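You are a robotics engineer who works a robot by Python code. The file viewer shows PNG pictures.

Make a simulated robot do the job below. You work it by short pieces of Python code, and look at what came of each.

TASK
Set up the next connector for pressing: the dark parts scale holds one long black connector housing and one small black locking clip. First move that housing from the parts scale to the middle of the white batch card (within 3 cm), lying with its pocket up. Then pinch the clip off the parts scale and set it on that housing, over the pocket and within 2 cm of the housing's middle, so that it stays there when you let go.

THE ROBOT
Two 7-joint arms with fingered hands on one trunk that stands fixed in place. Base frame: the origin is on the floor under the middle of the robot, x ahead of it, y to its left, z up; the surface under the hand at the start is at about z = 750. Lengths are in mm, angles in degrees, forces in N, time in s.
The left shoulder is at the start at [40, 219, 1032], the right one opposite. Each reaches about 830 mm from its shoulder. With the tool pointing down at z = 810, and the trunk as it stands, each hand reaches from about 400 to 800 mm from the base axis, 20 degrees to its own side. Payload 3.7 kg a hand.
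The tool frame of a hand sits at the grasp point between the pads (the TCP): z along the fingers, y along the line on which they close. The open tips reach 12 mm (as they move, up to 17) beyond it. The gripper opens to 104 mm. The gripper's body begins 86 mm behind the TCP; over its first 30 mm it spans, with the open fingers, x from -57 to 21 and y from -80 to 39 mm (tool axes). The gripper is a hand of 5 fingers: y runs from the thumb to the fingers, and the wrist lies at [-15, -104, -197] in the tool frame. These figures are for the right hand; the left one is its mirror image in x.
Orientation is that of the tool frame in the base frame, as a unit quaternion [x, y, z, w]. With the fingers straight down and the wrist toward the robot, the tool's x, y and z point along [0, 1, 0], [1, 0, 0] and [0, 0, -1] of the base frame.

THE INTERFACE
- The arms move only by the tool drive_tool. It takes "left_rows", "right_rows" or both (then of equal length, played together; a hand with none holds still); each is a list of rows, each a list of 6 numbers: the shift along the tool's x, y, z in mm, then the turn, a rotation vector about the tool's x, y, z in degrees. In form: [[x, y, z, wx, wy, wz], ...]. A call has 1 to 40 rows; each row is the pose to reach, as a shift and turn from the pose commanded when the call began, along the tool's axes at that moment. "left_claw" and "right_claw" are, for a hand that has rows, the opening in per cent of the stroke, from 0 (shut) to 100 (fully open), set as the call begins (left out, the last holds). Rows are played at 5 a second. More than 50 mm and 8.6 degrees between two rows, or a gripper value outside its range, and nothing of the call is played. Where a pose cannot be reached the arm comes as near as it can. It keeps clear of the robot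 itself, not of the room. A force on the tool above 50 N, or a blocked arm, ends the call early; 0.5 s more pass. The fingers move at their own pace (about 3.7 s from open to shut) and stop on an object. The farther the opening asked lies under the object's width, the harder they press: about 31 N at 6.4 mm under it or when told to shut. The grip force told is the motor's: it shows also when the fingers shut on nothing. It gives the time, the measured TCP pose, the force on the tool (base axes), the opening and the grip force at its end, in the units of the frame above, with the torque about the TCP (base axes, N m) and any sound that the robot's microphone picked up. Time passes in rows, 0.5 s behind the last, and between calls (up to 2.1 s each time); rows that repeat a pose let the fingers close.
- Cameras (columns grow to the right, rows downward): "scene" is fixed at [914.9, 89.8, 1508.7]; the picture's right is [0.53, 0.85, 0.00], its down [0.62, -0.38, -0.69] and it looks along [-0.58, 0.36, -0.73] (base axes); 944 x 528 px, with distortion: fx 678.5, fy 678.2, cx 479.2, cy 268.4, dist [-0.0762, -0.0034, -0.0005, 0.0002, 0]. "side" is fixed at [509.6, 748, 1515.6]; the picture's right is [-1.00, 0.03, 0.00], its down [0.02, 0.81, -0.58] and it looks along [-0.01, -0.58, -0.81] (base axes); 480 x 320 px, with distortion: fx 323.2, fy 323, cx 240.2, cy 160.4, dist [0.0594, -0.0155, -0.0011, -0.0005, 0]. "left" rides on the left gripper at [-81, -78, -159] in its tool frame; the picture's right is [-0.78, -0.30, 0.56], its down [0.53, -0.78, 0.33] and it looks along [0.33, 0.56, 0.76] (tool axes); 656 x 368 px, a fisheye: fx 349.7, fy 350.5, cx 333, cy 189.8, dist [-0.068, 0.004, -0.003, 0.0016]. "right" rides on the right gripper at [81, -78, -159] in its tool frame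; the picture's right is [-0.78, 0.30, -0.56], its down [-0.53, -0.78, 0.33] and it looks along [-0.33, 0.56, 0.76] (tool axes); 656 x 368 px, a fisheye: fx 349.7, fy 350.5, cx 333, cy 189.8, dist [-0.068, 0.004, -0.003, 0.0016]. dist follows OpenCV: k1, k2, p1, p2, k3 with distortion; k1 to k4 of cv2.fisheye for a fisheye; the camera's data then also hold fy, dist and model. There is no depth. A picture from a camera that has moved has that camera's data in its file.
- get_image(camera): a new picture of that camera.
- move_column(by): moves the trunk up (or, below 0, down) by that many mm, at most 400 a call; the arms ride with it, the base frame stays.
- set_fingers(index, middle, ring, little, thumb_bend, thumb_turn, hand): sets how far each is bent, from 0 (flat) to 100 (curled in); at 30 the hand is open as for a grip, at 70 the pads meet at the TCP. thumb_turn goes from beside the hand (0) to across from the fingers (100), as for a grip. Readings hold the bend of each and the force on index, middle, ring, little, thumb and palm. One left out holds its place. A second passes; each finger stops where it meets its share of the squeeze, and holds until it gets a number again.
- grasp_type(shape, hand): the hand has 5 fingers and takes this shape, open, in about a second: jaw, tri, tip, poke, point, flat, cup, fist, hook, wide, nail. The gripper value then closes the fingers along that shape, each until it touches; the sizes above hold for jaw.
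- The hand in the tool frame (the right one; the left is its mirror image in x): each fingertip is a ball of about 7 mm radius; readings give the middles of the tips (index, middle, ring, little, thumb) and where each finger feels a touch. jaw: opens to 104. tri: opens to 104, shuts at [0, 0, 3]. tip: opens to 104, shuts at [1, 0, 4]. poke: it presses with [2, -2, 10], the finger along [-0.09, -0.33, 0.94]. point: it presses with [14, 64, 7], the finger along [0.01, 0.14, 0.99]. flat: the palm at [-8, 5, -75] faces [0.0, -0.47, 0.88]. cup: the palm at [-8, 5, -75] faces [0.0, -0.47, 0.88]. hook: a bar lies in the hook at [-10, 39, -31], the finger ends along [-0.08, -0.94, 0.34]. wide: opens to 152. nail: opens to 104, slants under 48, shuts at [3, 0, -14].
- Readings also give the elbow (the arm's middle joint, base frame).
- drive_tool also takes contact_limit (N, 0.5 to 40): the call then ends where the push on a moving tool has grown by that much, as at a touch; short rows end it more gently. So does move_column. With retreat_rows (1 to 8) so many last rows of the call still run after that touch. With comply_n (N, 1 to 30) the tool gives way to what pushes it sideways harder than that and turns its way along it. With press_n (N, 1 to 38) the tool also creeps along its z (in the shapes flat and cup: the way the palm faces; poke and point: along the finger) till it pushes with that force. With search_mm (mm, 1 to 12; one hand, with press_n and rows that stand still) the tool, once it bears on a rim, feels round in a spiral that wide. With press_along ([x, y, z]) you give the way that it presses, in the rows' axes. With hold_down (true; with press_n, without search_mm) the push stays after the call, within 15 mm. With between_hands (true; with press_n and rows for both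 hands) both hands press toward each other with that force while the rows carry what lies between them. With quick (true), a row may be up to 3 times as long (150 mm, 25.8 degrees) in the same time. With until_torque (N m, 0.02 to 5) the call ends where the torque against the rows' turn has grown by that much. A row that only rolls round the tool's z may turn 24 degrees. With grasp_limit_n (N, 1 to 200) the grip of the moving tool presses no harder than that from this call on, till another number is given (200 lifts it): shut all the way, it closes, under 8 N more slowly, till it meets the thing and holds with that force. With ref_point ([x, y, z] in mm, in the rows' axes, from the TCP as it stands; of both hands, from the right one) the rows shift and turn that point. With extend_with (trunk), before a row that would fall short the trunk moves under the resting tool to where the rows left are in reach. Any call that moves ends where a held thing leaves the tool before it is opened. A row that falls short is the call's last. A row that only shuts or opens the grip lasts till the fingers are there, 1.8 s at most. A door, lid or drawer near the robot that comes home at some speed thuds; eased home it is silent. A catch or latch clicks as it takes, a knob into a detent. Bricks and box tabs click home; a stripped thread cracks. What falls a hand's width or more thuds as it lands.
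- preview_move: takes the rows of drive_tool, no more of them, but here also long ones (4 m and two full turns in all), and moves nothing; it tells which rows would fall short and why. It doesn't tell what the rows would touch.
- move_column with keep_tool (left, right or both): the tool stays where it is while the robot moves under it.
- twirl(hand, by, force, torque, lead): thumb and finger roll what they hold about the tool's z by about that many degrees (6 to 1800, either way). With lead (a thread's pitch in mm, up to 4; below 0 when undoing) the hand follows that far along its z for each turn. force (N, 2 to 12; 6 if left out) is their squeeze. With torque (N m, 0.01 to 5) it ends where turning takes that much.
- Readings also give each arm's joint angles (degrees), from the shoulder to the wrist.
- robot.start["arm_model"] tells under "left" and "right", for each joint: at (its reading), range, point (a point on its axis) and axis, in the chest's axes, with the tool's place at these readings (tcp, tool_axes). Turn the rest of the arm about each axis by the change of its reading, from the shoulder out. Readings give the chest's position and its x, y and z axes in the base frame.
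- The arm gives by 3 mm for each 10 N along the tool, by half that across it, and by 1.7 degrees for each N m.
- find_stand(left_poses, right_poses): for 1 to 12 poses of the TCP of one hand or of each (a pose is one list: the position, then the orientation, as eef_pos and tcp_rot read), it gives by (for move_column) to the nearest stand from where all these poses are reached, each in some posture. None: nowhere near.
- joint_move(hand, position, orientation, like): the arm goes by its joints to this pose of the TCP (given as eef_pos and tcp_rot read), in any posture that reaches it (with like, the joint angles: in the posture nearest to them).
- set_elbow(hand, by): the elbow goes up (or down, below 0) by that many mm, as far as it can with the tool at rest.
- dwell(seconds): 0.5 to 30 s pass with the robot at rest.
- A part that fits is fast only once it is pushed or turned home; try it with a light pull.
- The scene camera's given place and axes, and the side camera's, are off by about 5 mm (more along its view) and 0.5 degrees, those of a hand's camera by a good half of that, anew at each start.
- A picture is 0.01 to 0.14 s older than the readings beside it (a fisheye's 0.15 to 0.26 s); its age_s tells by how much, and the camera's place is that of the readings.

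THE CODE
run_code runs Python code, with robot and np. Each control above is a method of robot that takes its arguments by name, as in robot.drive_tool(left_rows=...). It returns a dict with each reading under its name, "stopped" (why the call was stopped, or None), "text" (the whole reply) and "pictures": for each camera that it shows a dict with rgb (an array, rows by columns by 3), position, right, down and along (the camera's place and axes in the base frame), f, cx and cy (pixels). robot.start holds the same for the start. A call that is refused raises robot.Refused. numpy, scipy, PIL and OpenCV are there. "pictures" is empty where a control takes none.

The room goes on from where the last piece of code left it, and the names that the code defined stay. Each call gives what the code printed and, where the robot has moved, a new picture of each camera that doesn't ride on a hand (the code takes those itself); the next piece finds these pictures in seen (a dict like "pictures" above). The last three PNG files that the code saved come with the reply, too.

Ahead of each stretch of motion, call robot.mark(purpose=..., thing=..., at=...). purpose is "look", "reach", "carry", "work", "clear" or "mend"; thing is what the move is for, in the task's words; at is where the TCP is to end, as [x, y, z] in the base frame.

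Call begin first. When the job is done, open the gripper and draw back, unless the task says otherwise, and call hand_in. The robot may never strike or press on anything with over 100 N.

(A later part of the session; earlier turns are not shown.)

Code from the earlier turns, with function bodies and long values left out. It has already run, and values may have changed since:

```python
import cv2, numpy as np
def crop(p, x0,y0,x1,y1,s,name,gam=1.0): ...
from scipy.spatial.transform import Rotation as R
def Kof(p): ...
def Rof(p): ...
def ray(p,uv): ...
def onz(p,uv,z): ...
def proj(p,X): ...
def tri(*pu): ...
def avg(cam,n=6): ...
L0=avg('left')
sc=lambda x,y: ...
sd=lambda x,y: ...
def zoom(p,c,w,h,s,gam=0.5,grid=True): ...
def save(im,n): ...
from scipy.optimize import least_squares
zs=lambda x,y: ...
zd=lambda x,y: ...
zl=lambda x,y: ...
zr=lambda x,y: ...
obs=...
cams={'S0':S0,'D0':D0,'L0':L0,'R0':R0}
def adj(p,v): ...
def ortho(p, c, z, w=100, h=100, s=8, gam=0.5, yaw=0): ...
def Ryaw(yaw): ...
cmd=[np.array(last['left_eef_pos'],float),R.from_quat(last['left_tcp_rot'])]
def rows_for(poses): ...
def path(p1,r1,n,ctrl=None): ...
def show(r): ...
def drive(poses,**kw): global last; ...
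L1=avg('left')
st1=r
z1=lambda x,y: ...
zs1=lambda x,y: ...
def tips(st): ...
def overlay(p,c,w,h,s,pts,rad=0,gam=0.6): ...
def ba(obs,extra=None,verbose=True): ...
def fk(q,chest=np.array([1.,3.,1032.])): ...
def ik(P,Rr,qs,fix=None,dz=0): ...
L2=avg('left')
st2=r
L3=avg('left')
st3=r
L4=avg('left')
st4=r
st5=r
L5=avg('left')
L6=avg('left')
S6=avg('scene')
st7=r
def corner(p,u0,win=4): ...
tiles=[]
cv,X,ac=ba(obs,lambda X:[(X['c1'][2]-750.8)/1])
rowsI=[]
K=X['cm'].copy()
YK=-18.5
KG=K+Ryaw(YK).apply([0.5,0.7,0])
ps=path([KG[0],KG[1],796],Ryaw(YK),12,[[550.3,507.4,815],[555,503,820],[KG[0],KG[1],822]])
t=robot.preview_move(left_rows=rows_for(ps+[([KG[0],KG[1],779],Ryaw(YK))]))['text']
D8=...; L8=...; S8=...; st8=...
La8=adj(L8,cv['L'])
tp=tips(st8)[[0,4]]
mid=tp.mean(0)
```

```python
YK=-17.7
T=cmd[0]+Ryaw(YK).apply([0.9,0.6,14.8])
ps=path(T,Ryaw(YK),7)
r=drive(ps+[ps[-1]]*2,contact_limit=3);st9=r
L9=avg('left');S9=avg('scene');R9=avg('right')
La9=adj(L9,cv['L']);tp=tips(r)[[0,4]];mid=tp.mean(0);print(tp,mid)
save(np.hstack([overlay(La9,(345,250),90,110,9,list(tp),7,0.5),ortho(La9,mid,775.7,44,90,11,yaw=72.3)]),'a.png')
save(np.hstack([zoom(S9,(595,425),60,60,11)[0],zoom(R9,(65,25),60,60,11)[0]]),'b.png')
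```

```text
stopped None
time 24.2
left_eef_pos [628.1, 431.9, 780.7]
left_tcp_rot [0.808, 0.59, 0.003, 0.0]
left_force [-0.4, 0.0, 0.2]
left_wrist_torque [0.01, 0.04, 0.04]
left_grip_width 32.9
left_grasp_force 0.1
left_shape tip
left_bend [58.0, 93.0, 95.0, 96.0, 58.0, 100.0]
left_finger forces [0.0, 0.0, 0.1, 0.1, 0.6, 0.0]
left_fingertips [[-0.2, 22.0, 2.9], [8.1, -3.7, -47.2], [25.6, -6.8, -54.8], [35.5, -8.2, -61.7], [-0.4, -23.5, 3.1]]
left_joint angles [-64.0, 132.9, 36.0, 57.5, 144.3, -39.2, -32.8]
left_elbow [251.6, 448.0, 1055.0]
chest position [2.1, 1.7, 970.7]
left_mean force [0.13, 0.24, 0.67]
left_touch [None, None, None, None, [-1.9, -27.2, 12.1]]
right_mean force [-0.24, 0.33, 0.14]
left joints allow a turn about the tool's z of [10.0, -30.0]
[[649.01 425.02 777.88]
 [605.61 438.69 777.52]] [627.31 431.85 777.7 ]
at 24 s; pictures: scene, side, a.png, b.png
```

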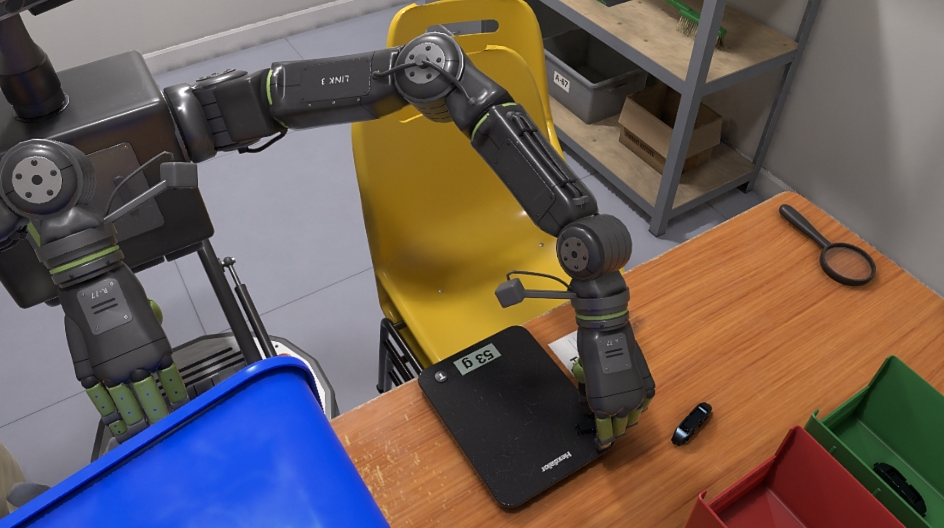

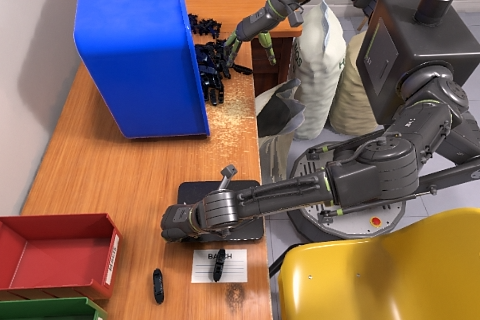

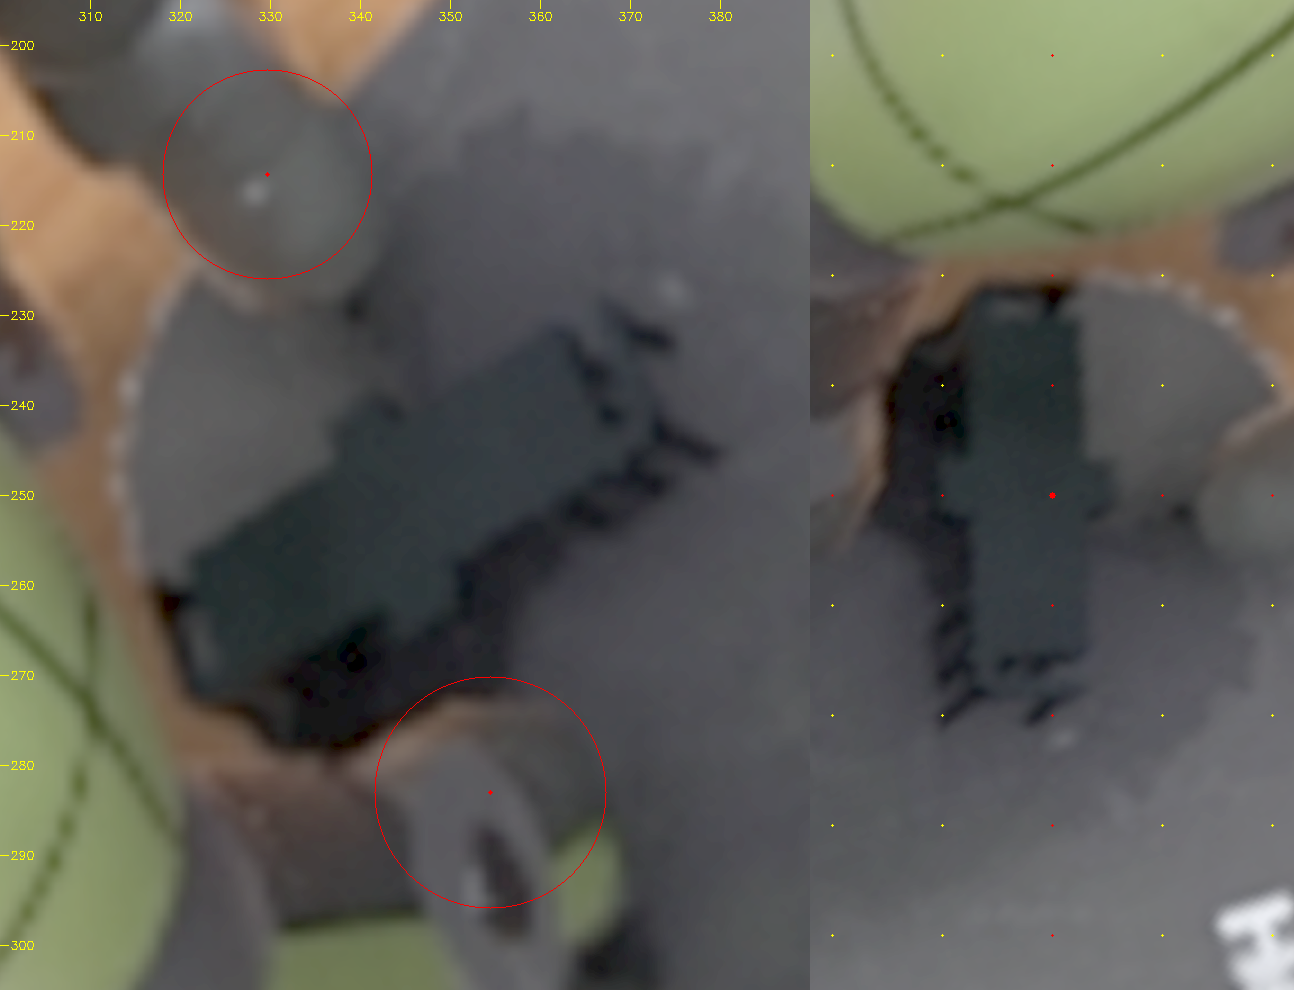

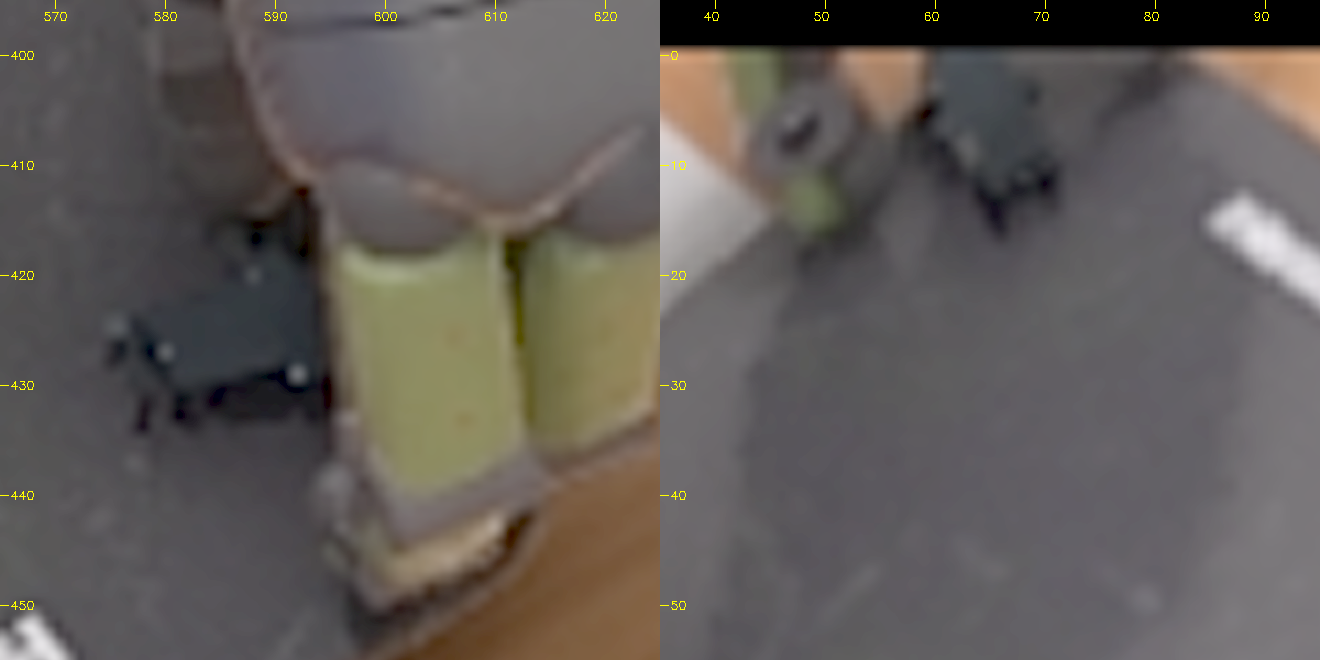

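```python
# camera in the tool frame, averaged over the readings
ps_=[];rs_=[]
for p,s in((L0,robot.start),(L1,st1),(L2,st2),(L3,st3),(L4,st4),(L5,st5),(L6,st7),(L8,st8),(L9,st9)):
    Rt=R.from_quat(s['left_tcp_rot']);ps_.append(Rt.inv().apply(p['position']-s['left_eef_pos']));rs_.append((Rt.inv()*R.from_matrix(Rof(p))).as_quat())
print(np.array(ps_))
Mt=R.from_quat(rs_).mean().as_matrix()
def intool(p):
    q=dict(p);q['position']=np.mean(ps_,0);q['right'],q['down'],q['along']=Mt.T;return adj(q,cv['L'])
print('clip in tool',[onz(intool(L9),(344.5,253),z) for z in (3,4,5)])
r=drive([(cmd[0]-[0,0,0.6],cmd[1])]*6,left_claw=0,grasp_limit_n=5);st10=r
L10=avg('left');S10=avg('scene');R10=avg('right')
save(np.hstack([overlay(intool(L9),(345,250),80,110,9,np.array(st9['left_fingertips'])[[0,4]],7,0.5),overlay(intool(L10),(345,250),80,110,9,np.array(r['left_fingertips'])[[0,4]],0,0.5)]),'a.png')
save(np.hstack([zoom(S10,(595,425),60,60,11)[0],zoom(R10,(65,25),60,60,11)[0]]),'b.png')
```

```text
[[ -79.79  -77.51 -157.4 ]
 [ -79.12  -78.24 -158.59]
 [ -80.36  -77.81 -157.9 ]
 [ -79.48  -77.72 -157.71]
 [ -81.88  -78.72 -159.31]
 [ -80.52  -76.87 -159.3 ]
 [ -82.35  -78.06 -159.14]
 [ -80.37  -77.12 -160.16]
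 [ -78.8   -78.89 -158.36]]
clip in tool [array([-1.45, -3.02,  3.  ]), array([-0.96, -2.53,  4.  ]), array([-0.48, -2.05,  5.  ])]
stopped None
time 26.5
left_eef_pos [627.9, 431.8, 781.2]
left_tcp_rot [0.808, 0.59, 0.003, 0.002]
left_force [-0.1, -1.6, 2.2]
left_wrist_torque [-0.04, -0.02, -0.03]
left_grip_width 8.8
left_grasp_force 5.3
left_shape tip
left_bend [64.0, 99.0, 100.0, 100.0, 65.0, 100.0]
left_finger forces [8.5, 0.0, 0.1, 0.1, 5.5, 0.0]
left_fingertips [[-0.5, 11.9, 5.1], [8.4, -2.8, -55.6], [24.9, -6.0, -63.2], [36.8, -5.3, -69.1], [-0.3, -14.9, 3.6]]
left_joint angles [-64.1, 132.8, 36.1, 57.4, 144.4, -39.2, -33.0]
left_elbow [251.6, 448.0, 1055.0]
chest position [1.7, 1.4, 970.7]
left_mean force [0.2, -0.44, 3.25]
left_touch [[-1.8, 10.5, 7.1], None, None, None, [0.0, -9.5, 3.1]]
right_mean force [-0.11, 0.05, -0.01]
left joints allow a turn about the tool's z of [10.0, -30.0]
at 27 s; pictures: scene, side, a.png, b.png
```

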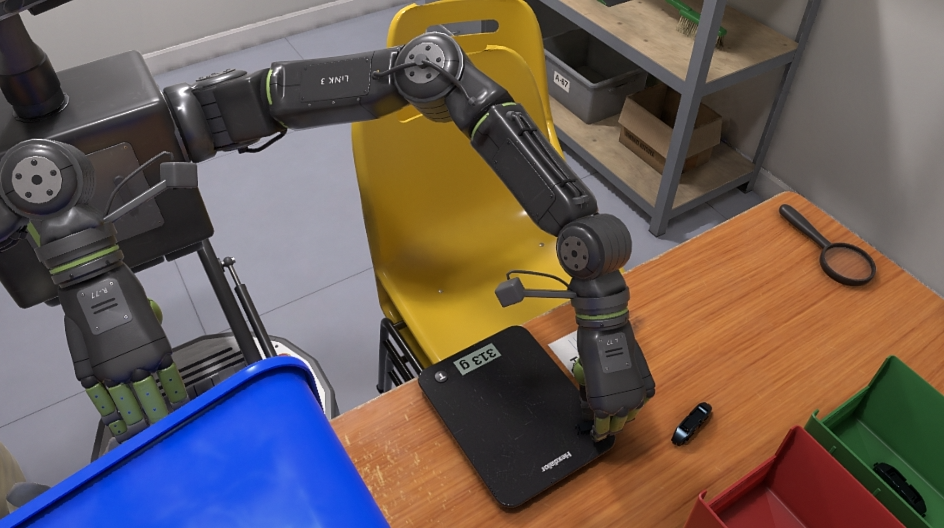

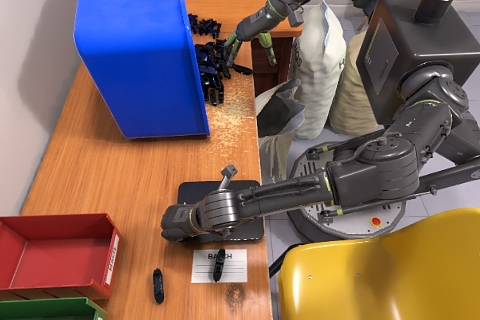

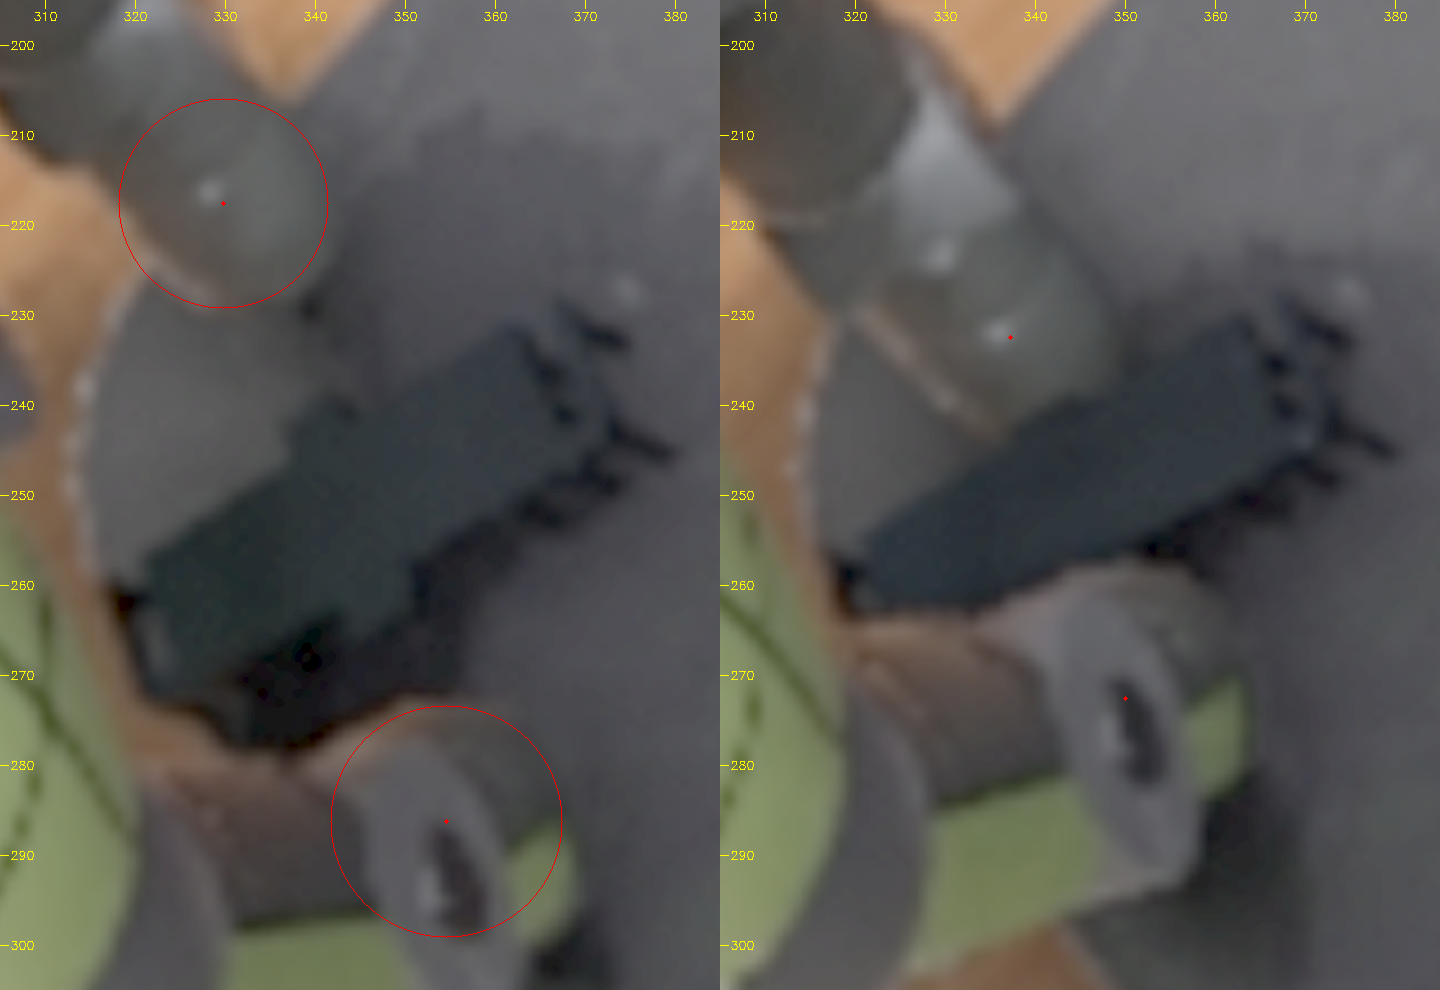

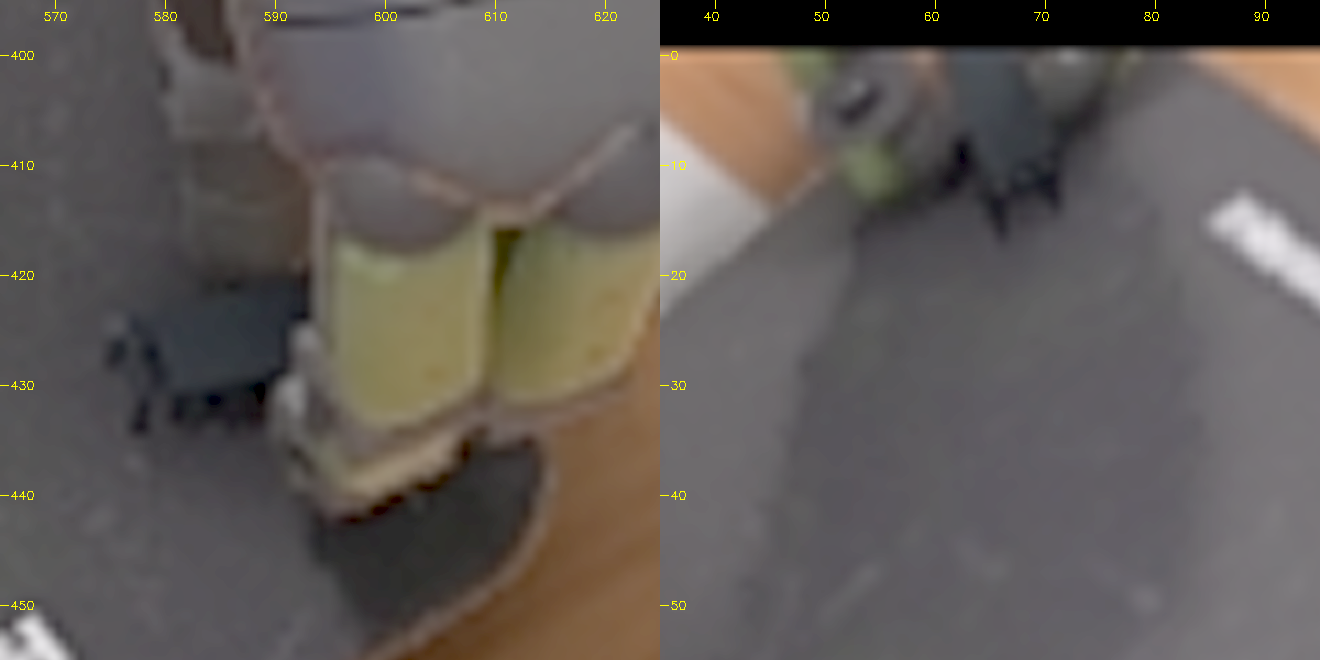

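```python
robot.mark(purpose='carry',thing='locking clip',at=[550,508,777])
p0=cmd[0].copy()
r=drive([(p0+[0,0,d],cmd[1]) for d in (2,6,13,20)]);st11=r
L11=avg('left');S11=avg('scene')
save(np.hstack([overlay(intool(L10),(345,250),80,110,9,np.array(st10['left_fingertips'])[[0,4]],0,0.5),overlay(intool(L11),(345,250),80,110,9,np.array(r['left_fingertips'])[[0,4]],0,0.5)]),'a.png')
save(zoom(S11,(595,418),60,60,11)[0],'b.png')
save(np.hstack([ortho(p,[549,507.5],768.3,50,100,10,yaw=78) for p in (ac['L6'],adj(S6,cv['S']))]),'c.png')
```

```text
stopped None
time 27.8
left_eef_pos [627.3, 433.1, 800.2]
left_tcp_rot [0.807, 0.591, 0.0, 0.001]
left_force [0.1, 0.2, 0.4]
left_wrist_torque [-0.02, -0.06, 0.01]
left_grip_width 8.7
left_grasp_force 4.8
left_shape tip
left_bend [64.0, 99.0, 100.0, 100.0, 65.0, 100.0]
left_finger forces [5.1, 0.0, 0.0, 0.1, 5.1, 0.0]
left_fingertips [[-0.5, 11.9, 5.1], [8.4, -3.0, -56.9], [25.5, -5.9, -64.6], [36.8, -5.3, -69.1], [-0.3, -14.9, 3.6]]
left_joint angles [-61.9, 133.0, 35.9, 57.1, 143.8, -41.6, -31.9]
left_elbow [248.3, 445.1, 1064.5]
chest position [2.1, 1.8, 970.7]
left_touch [[-0.8, 7.6, 4.8], None, None, None, [-0.4, -8.8, 2.6]]
left joints allow a turn about the tool's z of [10.0, -30.0]
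at 28 s; pictures: scene, side, a.png, b.png, c.png
```

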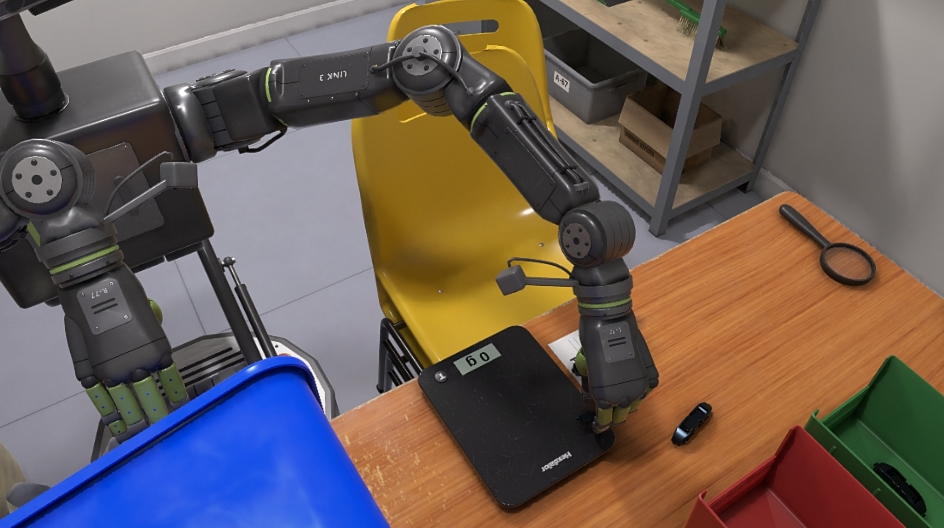

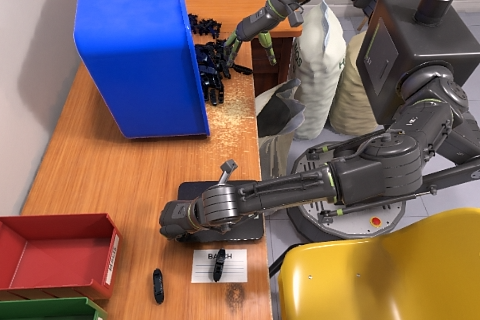

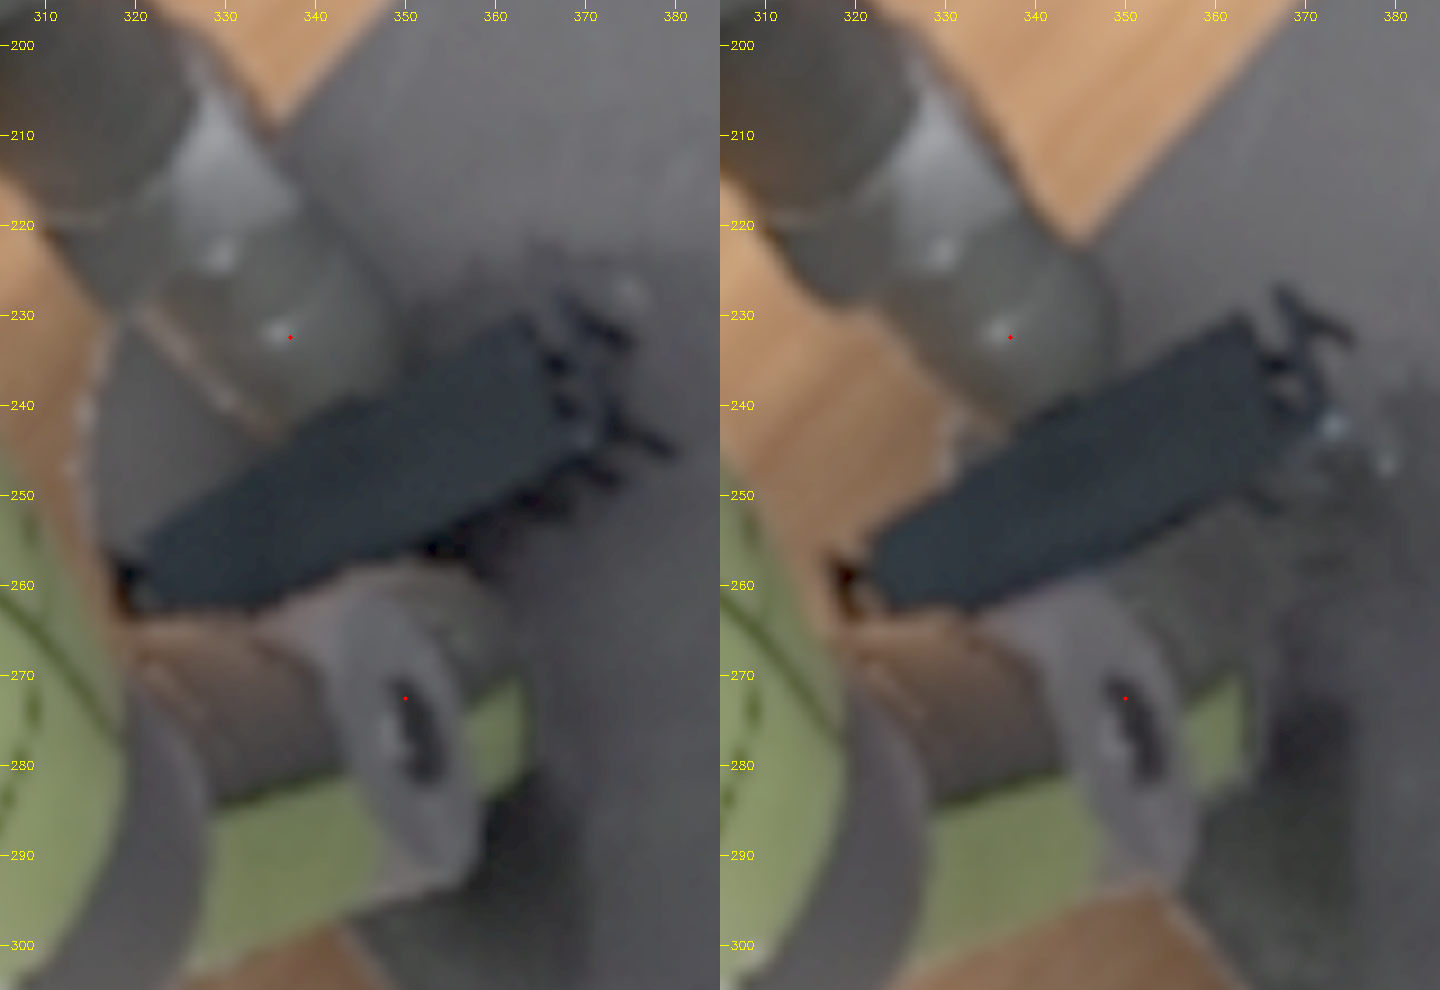

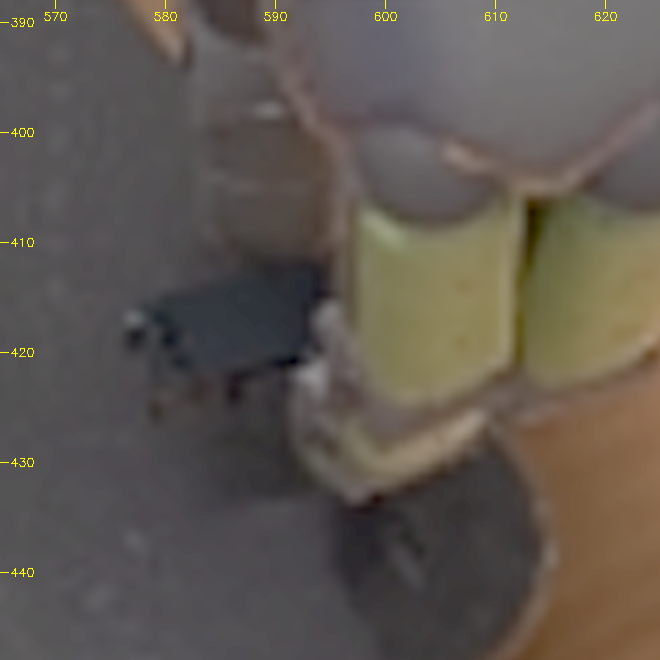

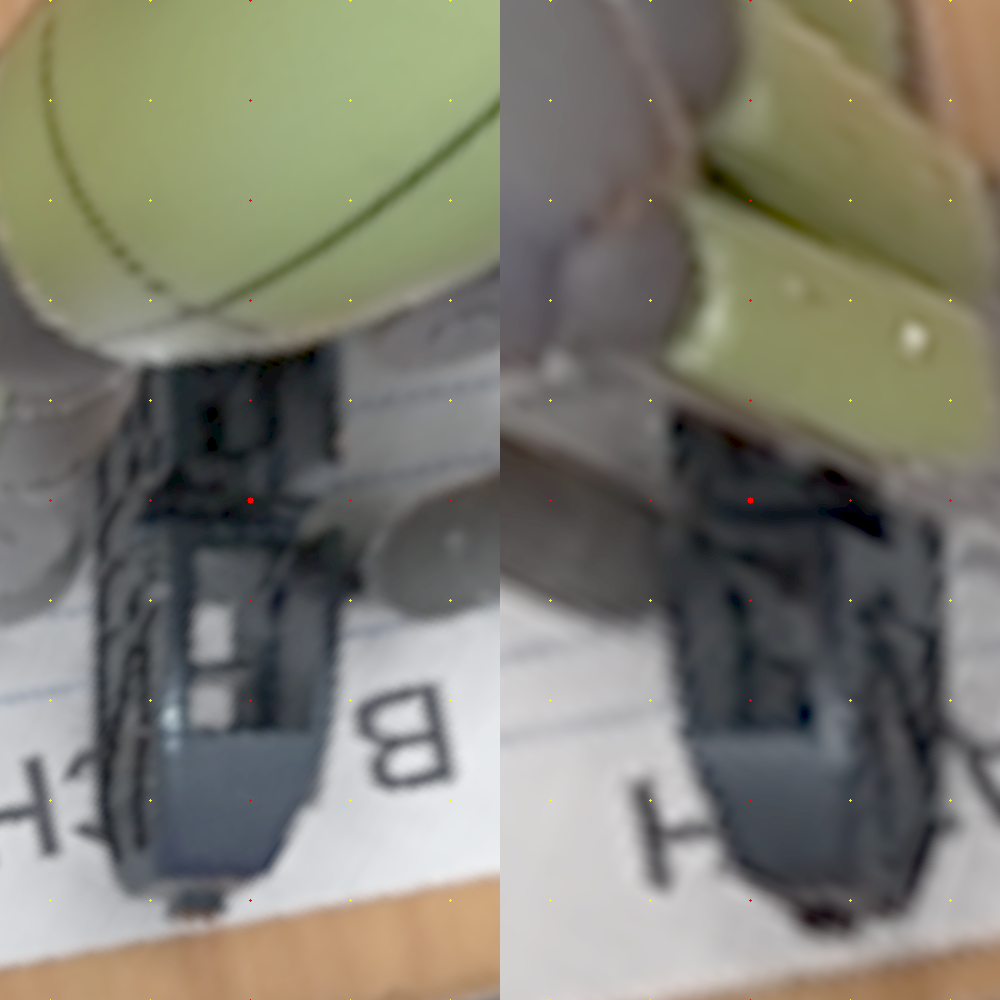

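```python
Lt=intool(L11)
e1=onz(Lt,(305+(868-720)/9,195+542/9),4.5);e2=onz(Lt,(305+(1243-720)/9,195+312/9),4.5)
print('far edge in tool',e1,e2,np.degrees(np.arctan2(*(e1-e2)[[1,0]])))
ang=np.degrees(np.arctan2(*(e1-e2)[[1,0]]))
cin=(e1+e2)/2-[0,5.3,0];print('clip middle in tool',cin)
YH=78-90+ang
HP=np.array([549.2,507.2,0]);T=HP-Ryaw(YH).apply(cin);T[2]=789;print(YH,T)
cmd[0]=np.array([627.6,432.7,800.3])
r=drive(path(T,Ryaw(YH),10,[[610,450,808],[T[0],T[1],806]]));st12=r
L12=avg('left');S12=avg('scene');D12=avg('side')
save(zoom(L12,(360,245),130,120,9,0.5)[0],'a.png')
save(zoom(S12,(595,357),70,60,14,0.5)[0],'b.png')
```

```text
far edge in tool [14.03  4.06  4.5 ] [-16.42   4.3    4.5 ] -0.4432157916005403
clip middle in tool [-1.19 -1.12  4.5 ]
-12.44321579160054 [550.55 508.12 789.  ]
stopped None
time 30.2
left_eef_pos [551.2, 509.2, 788.1]
left_tcp_rot [0.782, 0.624, -0.002, 0.0]
left_force [-0.2, 0.1, -0.3]
left_wrist_torque [0.01, -0.02, 0.03]
left_grip_width 8.7
left_grasp_force 4.4
left_shape tip
left_bend [64.0, 99.0, 100.0, 100.0, 65.0, 100.0]
left_finger forces [5.1, 0.1, 0.0, 0.0, 5.1, 0.0]
left_fingertips [[-0.5, 11.9, 5.1], [8.4, -3.0, -56.9], [25.5, -5.9, -64.6], [36.8, -5.3, -69.1], [-0.3, -14.9, 3.6]]
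left_joint angles [-48.8, 118.8, 25.8, 69.2, 136.4, -39.6, -30.3]
left_elbow [175.7, 490.8, 1064.4]
chest position [1.8, 1.6, 971.2]
left_touch [[-0.8, 7.4, 4.5], None, None, None, [0.2, -9.6, 2.2]]
left joints allow a turn about the tool's z of [30.0, -40.0]
at 30 s; pictures: scene, side, a.png, b.png
```

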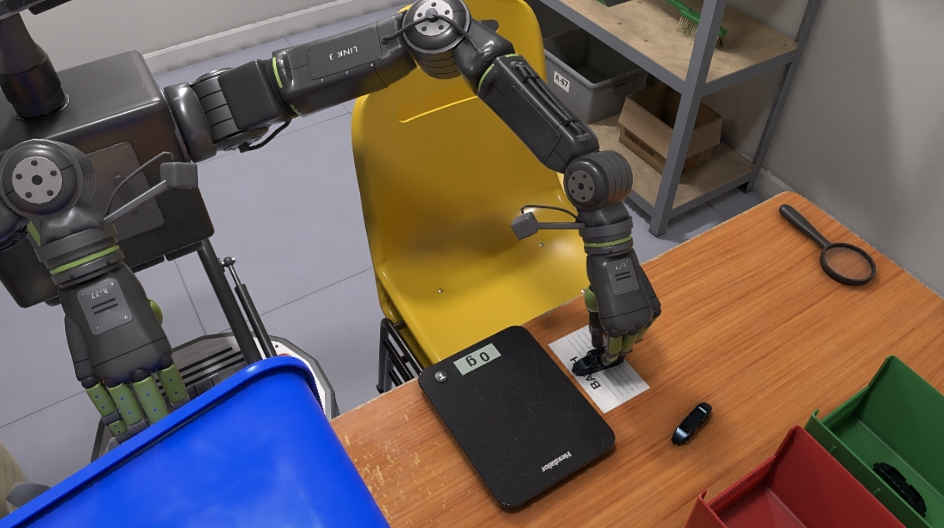

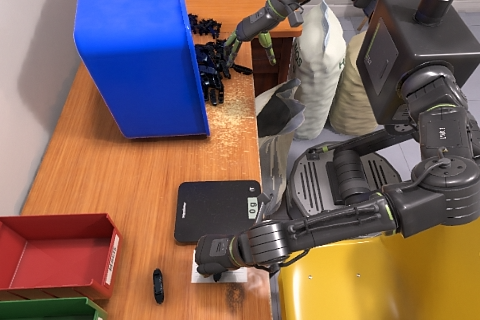

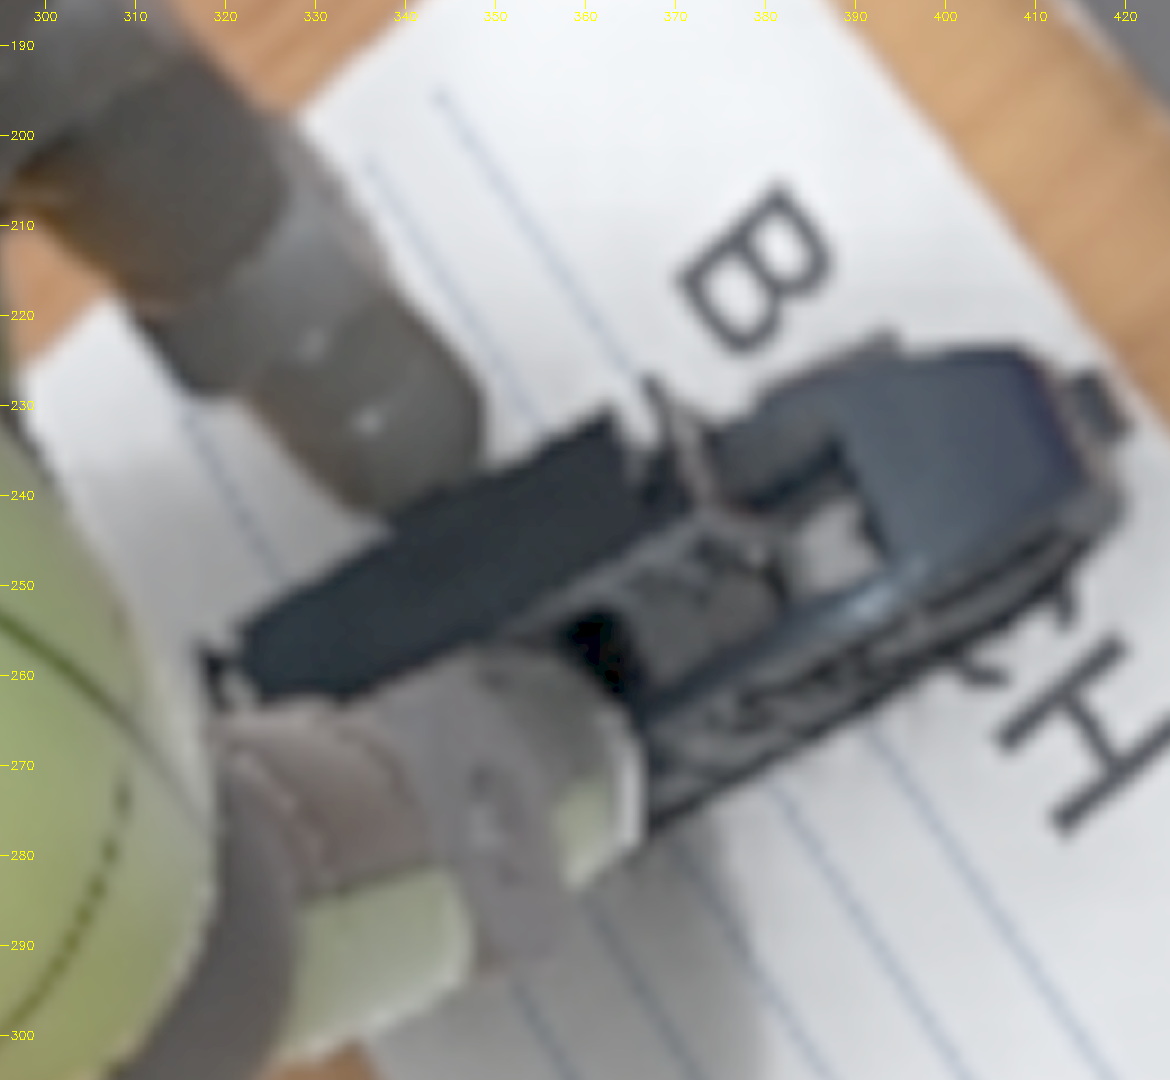

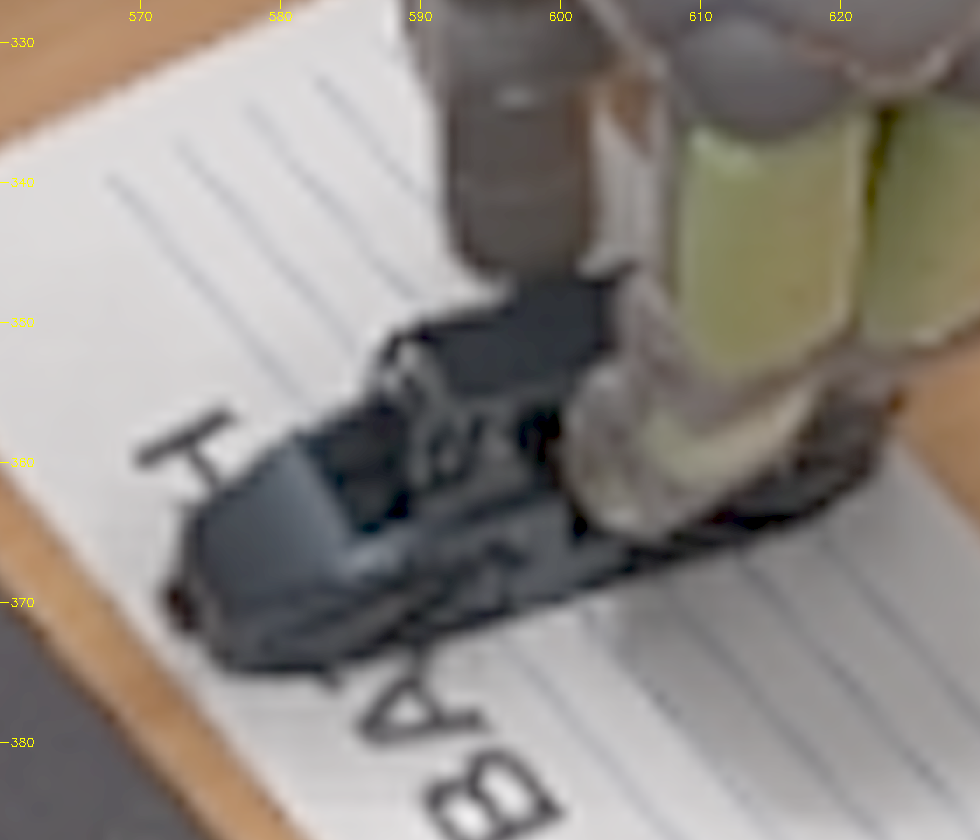

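```python
def reg(p,ks=('c1','c4','l1','l4')):
    q=adj(p,cv['L']);us=[corner(p,proj(q,X[k])[0],6) for k in ks]
    f=lambda v:np.r_[((proj(adj(q,v),[X[k] for k in ks])-us)/0.3).ravel(),v/[.7,.7,.7,.12,.12,.12]]
    s=least_squares(f,np.zeros(6));print('reg',s.x,s.fun[:2*len(ks)]*.3);return adj(q,s.x)
La12=reg(L12);Sa12=adj(S12,cv['S'])
zl=lambda x,y:(295+x/9,185+y/9);zs=lambda x,y:(560+x/14,327+y/14)
Rh=Ryaw(-12);toH=lambda P:Rh.inv().apply(P-np.array([549.2,507.2,0]))*[1,1,-1]
for n,a,b in[('clip far corner',zl(612,403),zs(457,400)),('clip near corner',zl(655,527),zs(418,322)),('pocket far',zl(828,412),zs(357,538)),('pocket near',zl(892,557),zs(305,432))]:
    P,e=tri((La12,a),(Sa12,b));print(n,toH(P),e)
save(np.hstack([ortho(p,[549.2,507.2],z,32,70,11,yaw=78) for z in (768.3,783.5) for p in (La12,Sa12)]),'a.png')
```

```text
reg [ 0.11  0.15 -1.56  0.04  0.06  0.03] [-0.11 -0.22  0.08  0.17  0.    0.11  0.1  -0.08]
clip far corner [-15.08   5.34 785.68] [0.5, 0.5]
clip near corner [-14.73  -3.69 786.1 ] [0.5, 0.5]
pocket far [-22.59   5.42 767.64] [0.1, 0.1]
pocket near [-22.71  -6.42 769.01] [0.3, 0.3]
at 30 s; pictures: a.png
```

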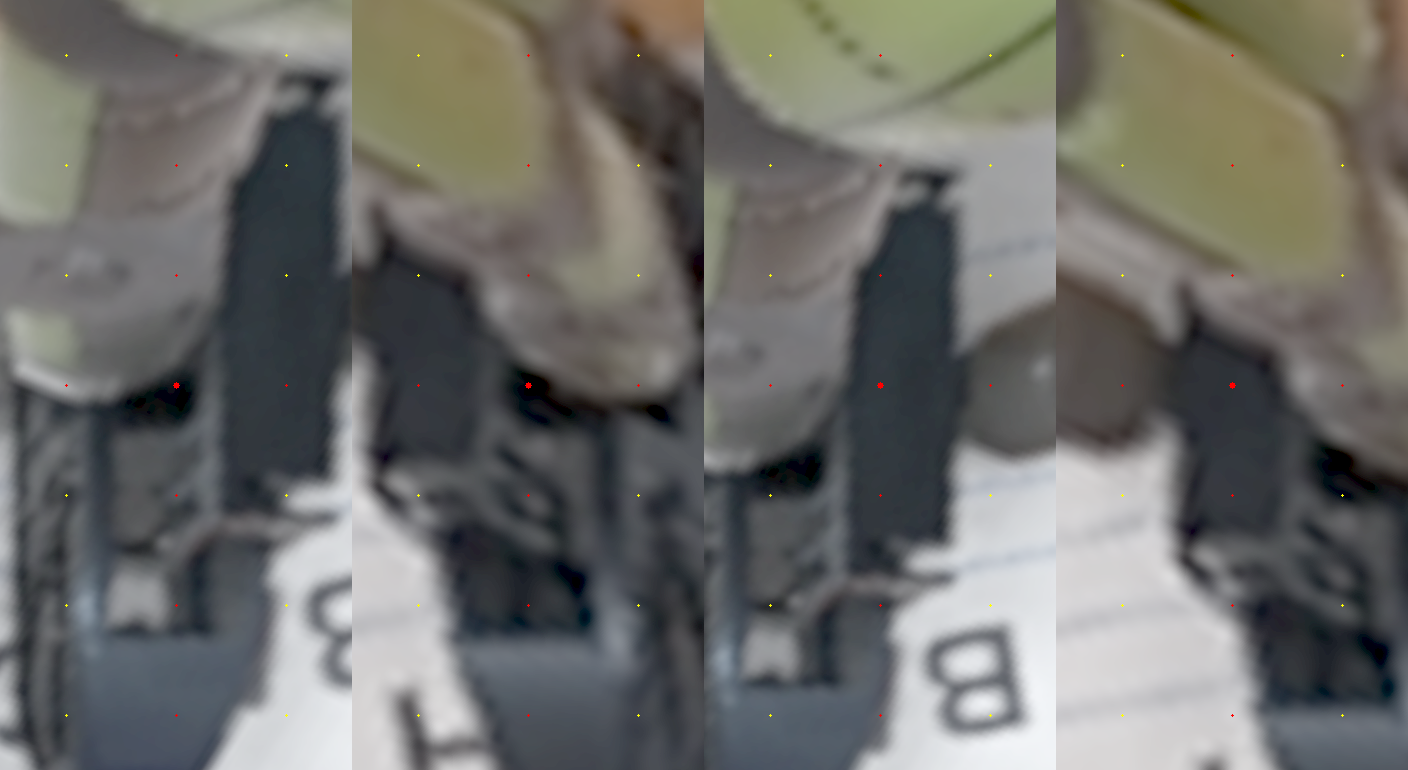

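```python
YH+=0.8
T=cmd[0]+Rh.apply([-0.4,-1.1,6.5])
r=drive(path(T,Ryaw(YH),4),contact_limit=2);st13=r
L13=avg('left');S13=avg('scene')
La13=reg(L13);Sa13=adj(S13,cv['S'])
def carried(P,a,b): return b['position']+Rof(b)@(Rof(a).T@(P-a['position']))
Pc=np.array([549.2,507.2,785.6])+Rh.apply([0.4,0.7,0])
Pn=carried(Pc,La12,La13);print('clip top middle',toH(Pn))
save(np.hstack([ortho(p,[549.2,507.2],z,32,70,11,yaw=78) for z in (768.3,Pn[2]) for p in (La13,Sa13)]),'a.png')
save(np.hstack([zoom(L13,(360,245),120,120,6,0.5)[0],zoom(S13,(597,357),60,60,12,0.5)[0]]),'b.png')
```

```text
stopped None
time 31.4
left_eef_pos [549.5, 509.2, 782.1]
left_tcp_rot [0.777, 0.63, 0.0, 0.0]
left_force [0.1, 0.9, 0.1]
left_wrist_torque [-0.02, 0.0, -0.01]
left_grip_width 8.7
left_grasp_force 4.8
left_shape tip
left_bend [64.0, 99.0, 100.0, 100.0, 65.0, 100.0]
left_finger forces [5.3, 0.1, 0.0, 0.0, 5.3, 0.0]
left_fingertips [[-0.5, 11.9, 5.1], [8.4, -3.0, -56.9], [25.2, -5.0, -63.7], [36.8, -5.3, -69.1], [-0.3, -14.9, 3.6]]
left_joint angles [-48.9, 118.6, 25.0, 70.2, 135.6, -37.9, -29.0]
left_elbow [172.8, 494.1, 1062.1]
chest position [1.8, 1.6, 971.2]
left_touch [[-0.8, 7.9, 4.6], None, None, None, [0.5, -9.2, 2.8]]
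left joints allow a turn about the tool's z of [30.0, -40.0]
reg [-0.35 -0.07 -0.91  0.   -0.   -0.01] [-0.08 -0.05 -0.    0.15 -0.02 -0.11  0.12 -0.  ]
clip top middle [  0.54  -0.49 778.55]
at 31 s; pictures: scene, side, a.png, b.png
```

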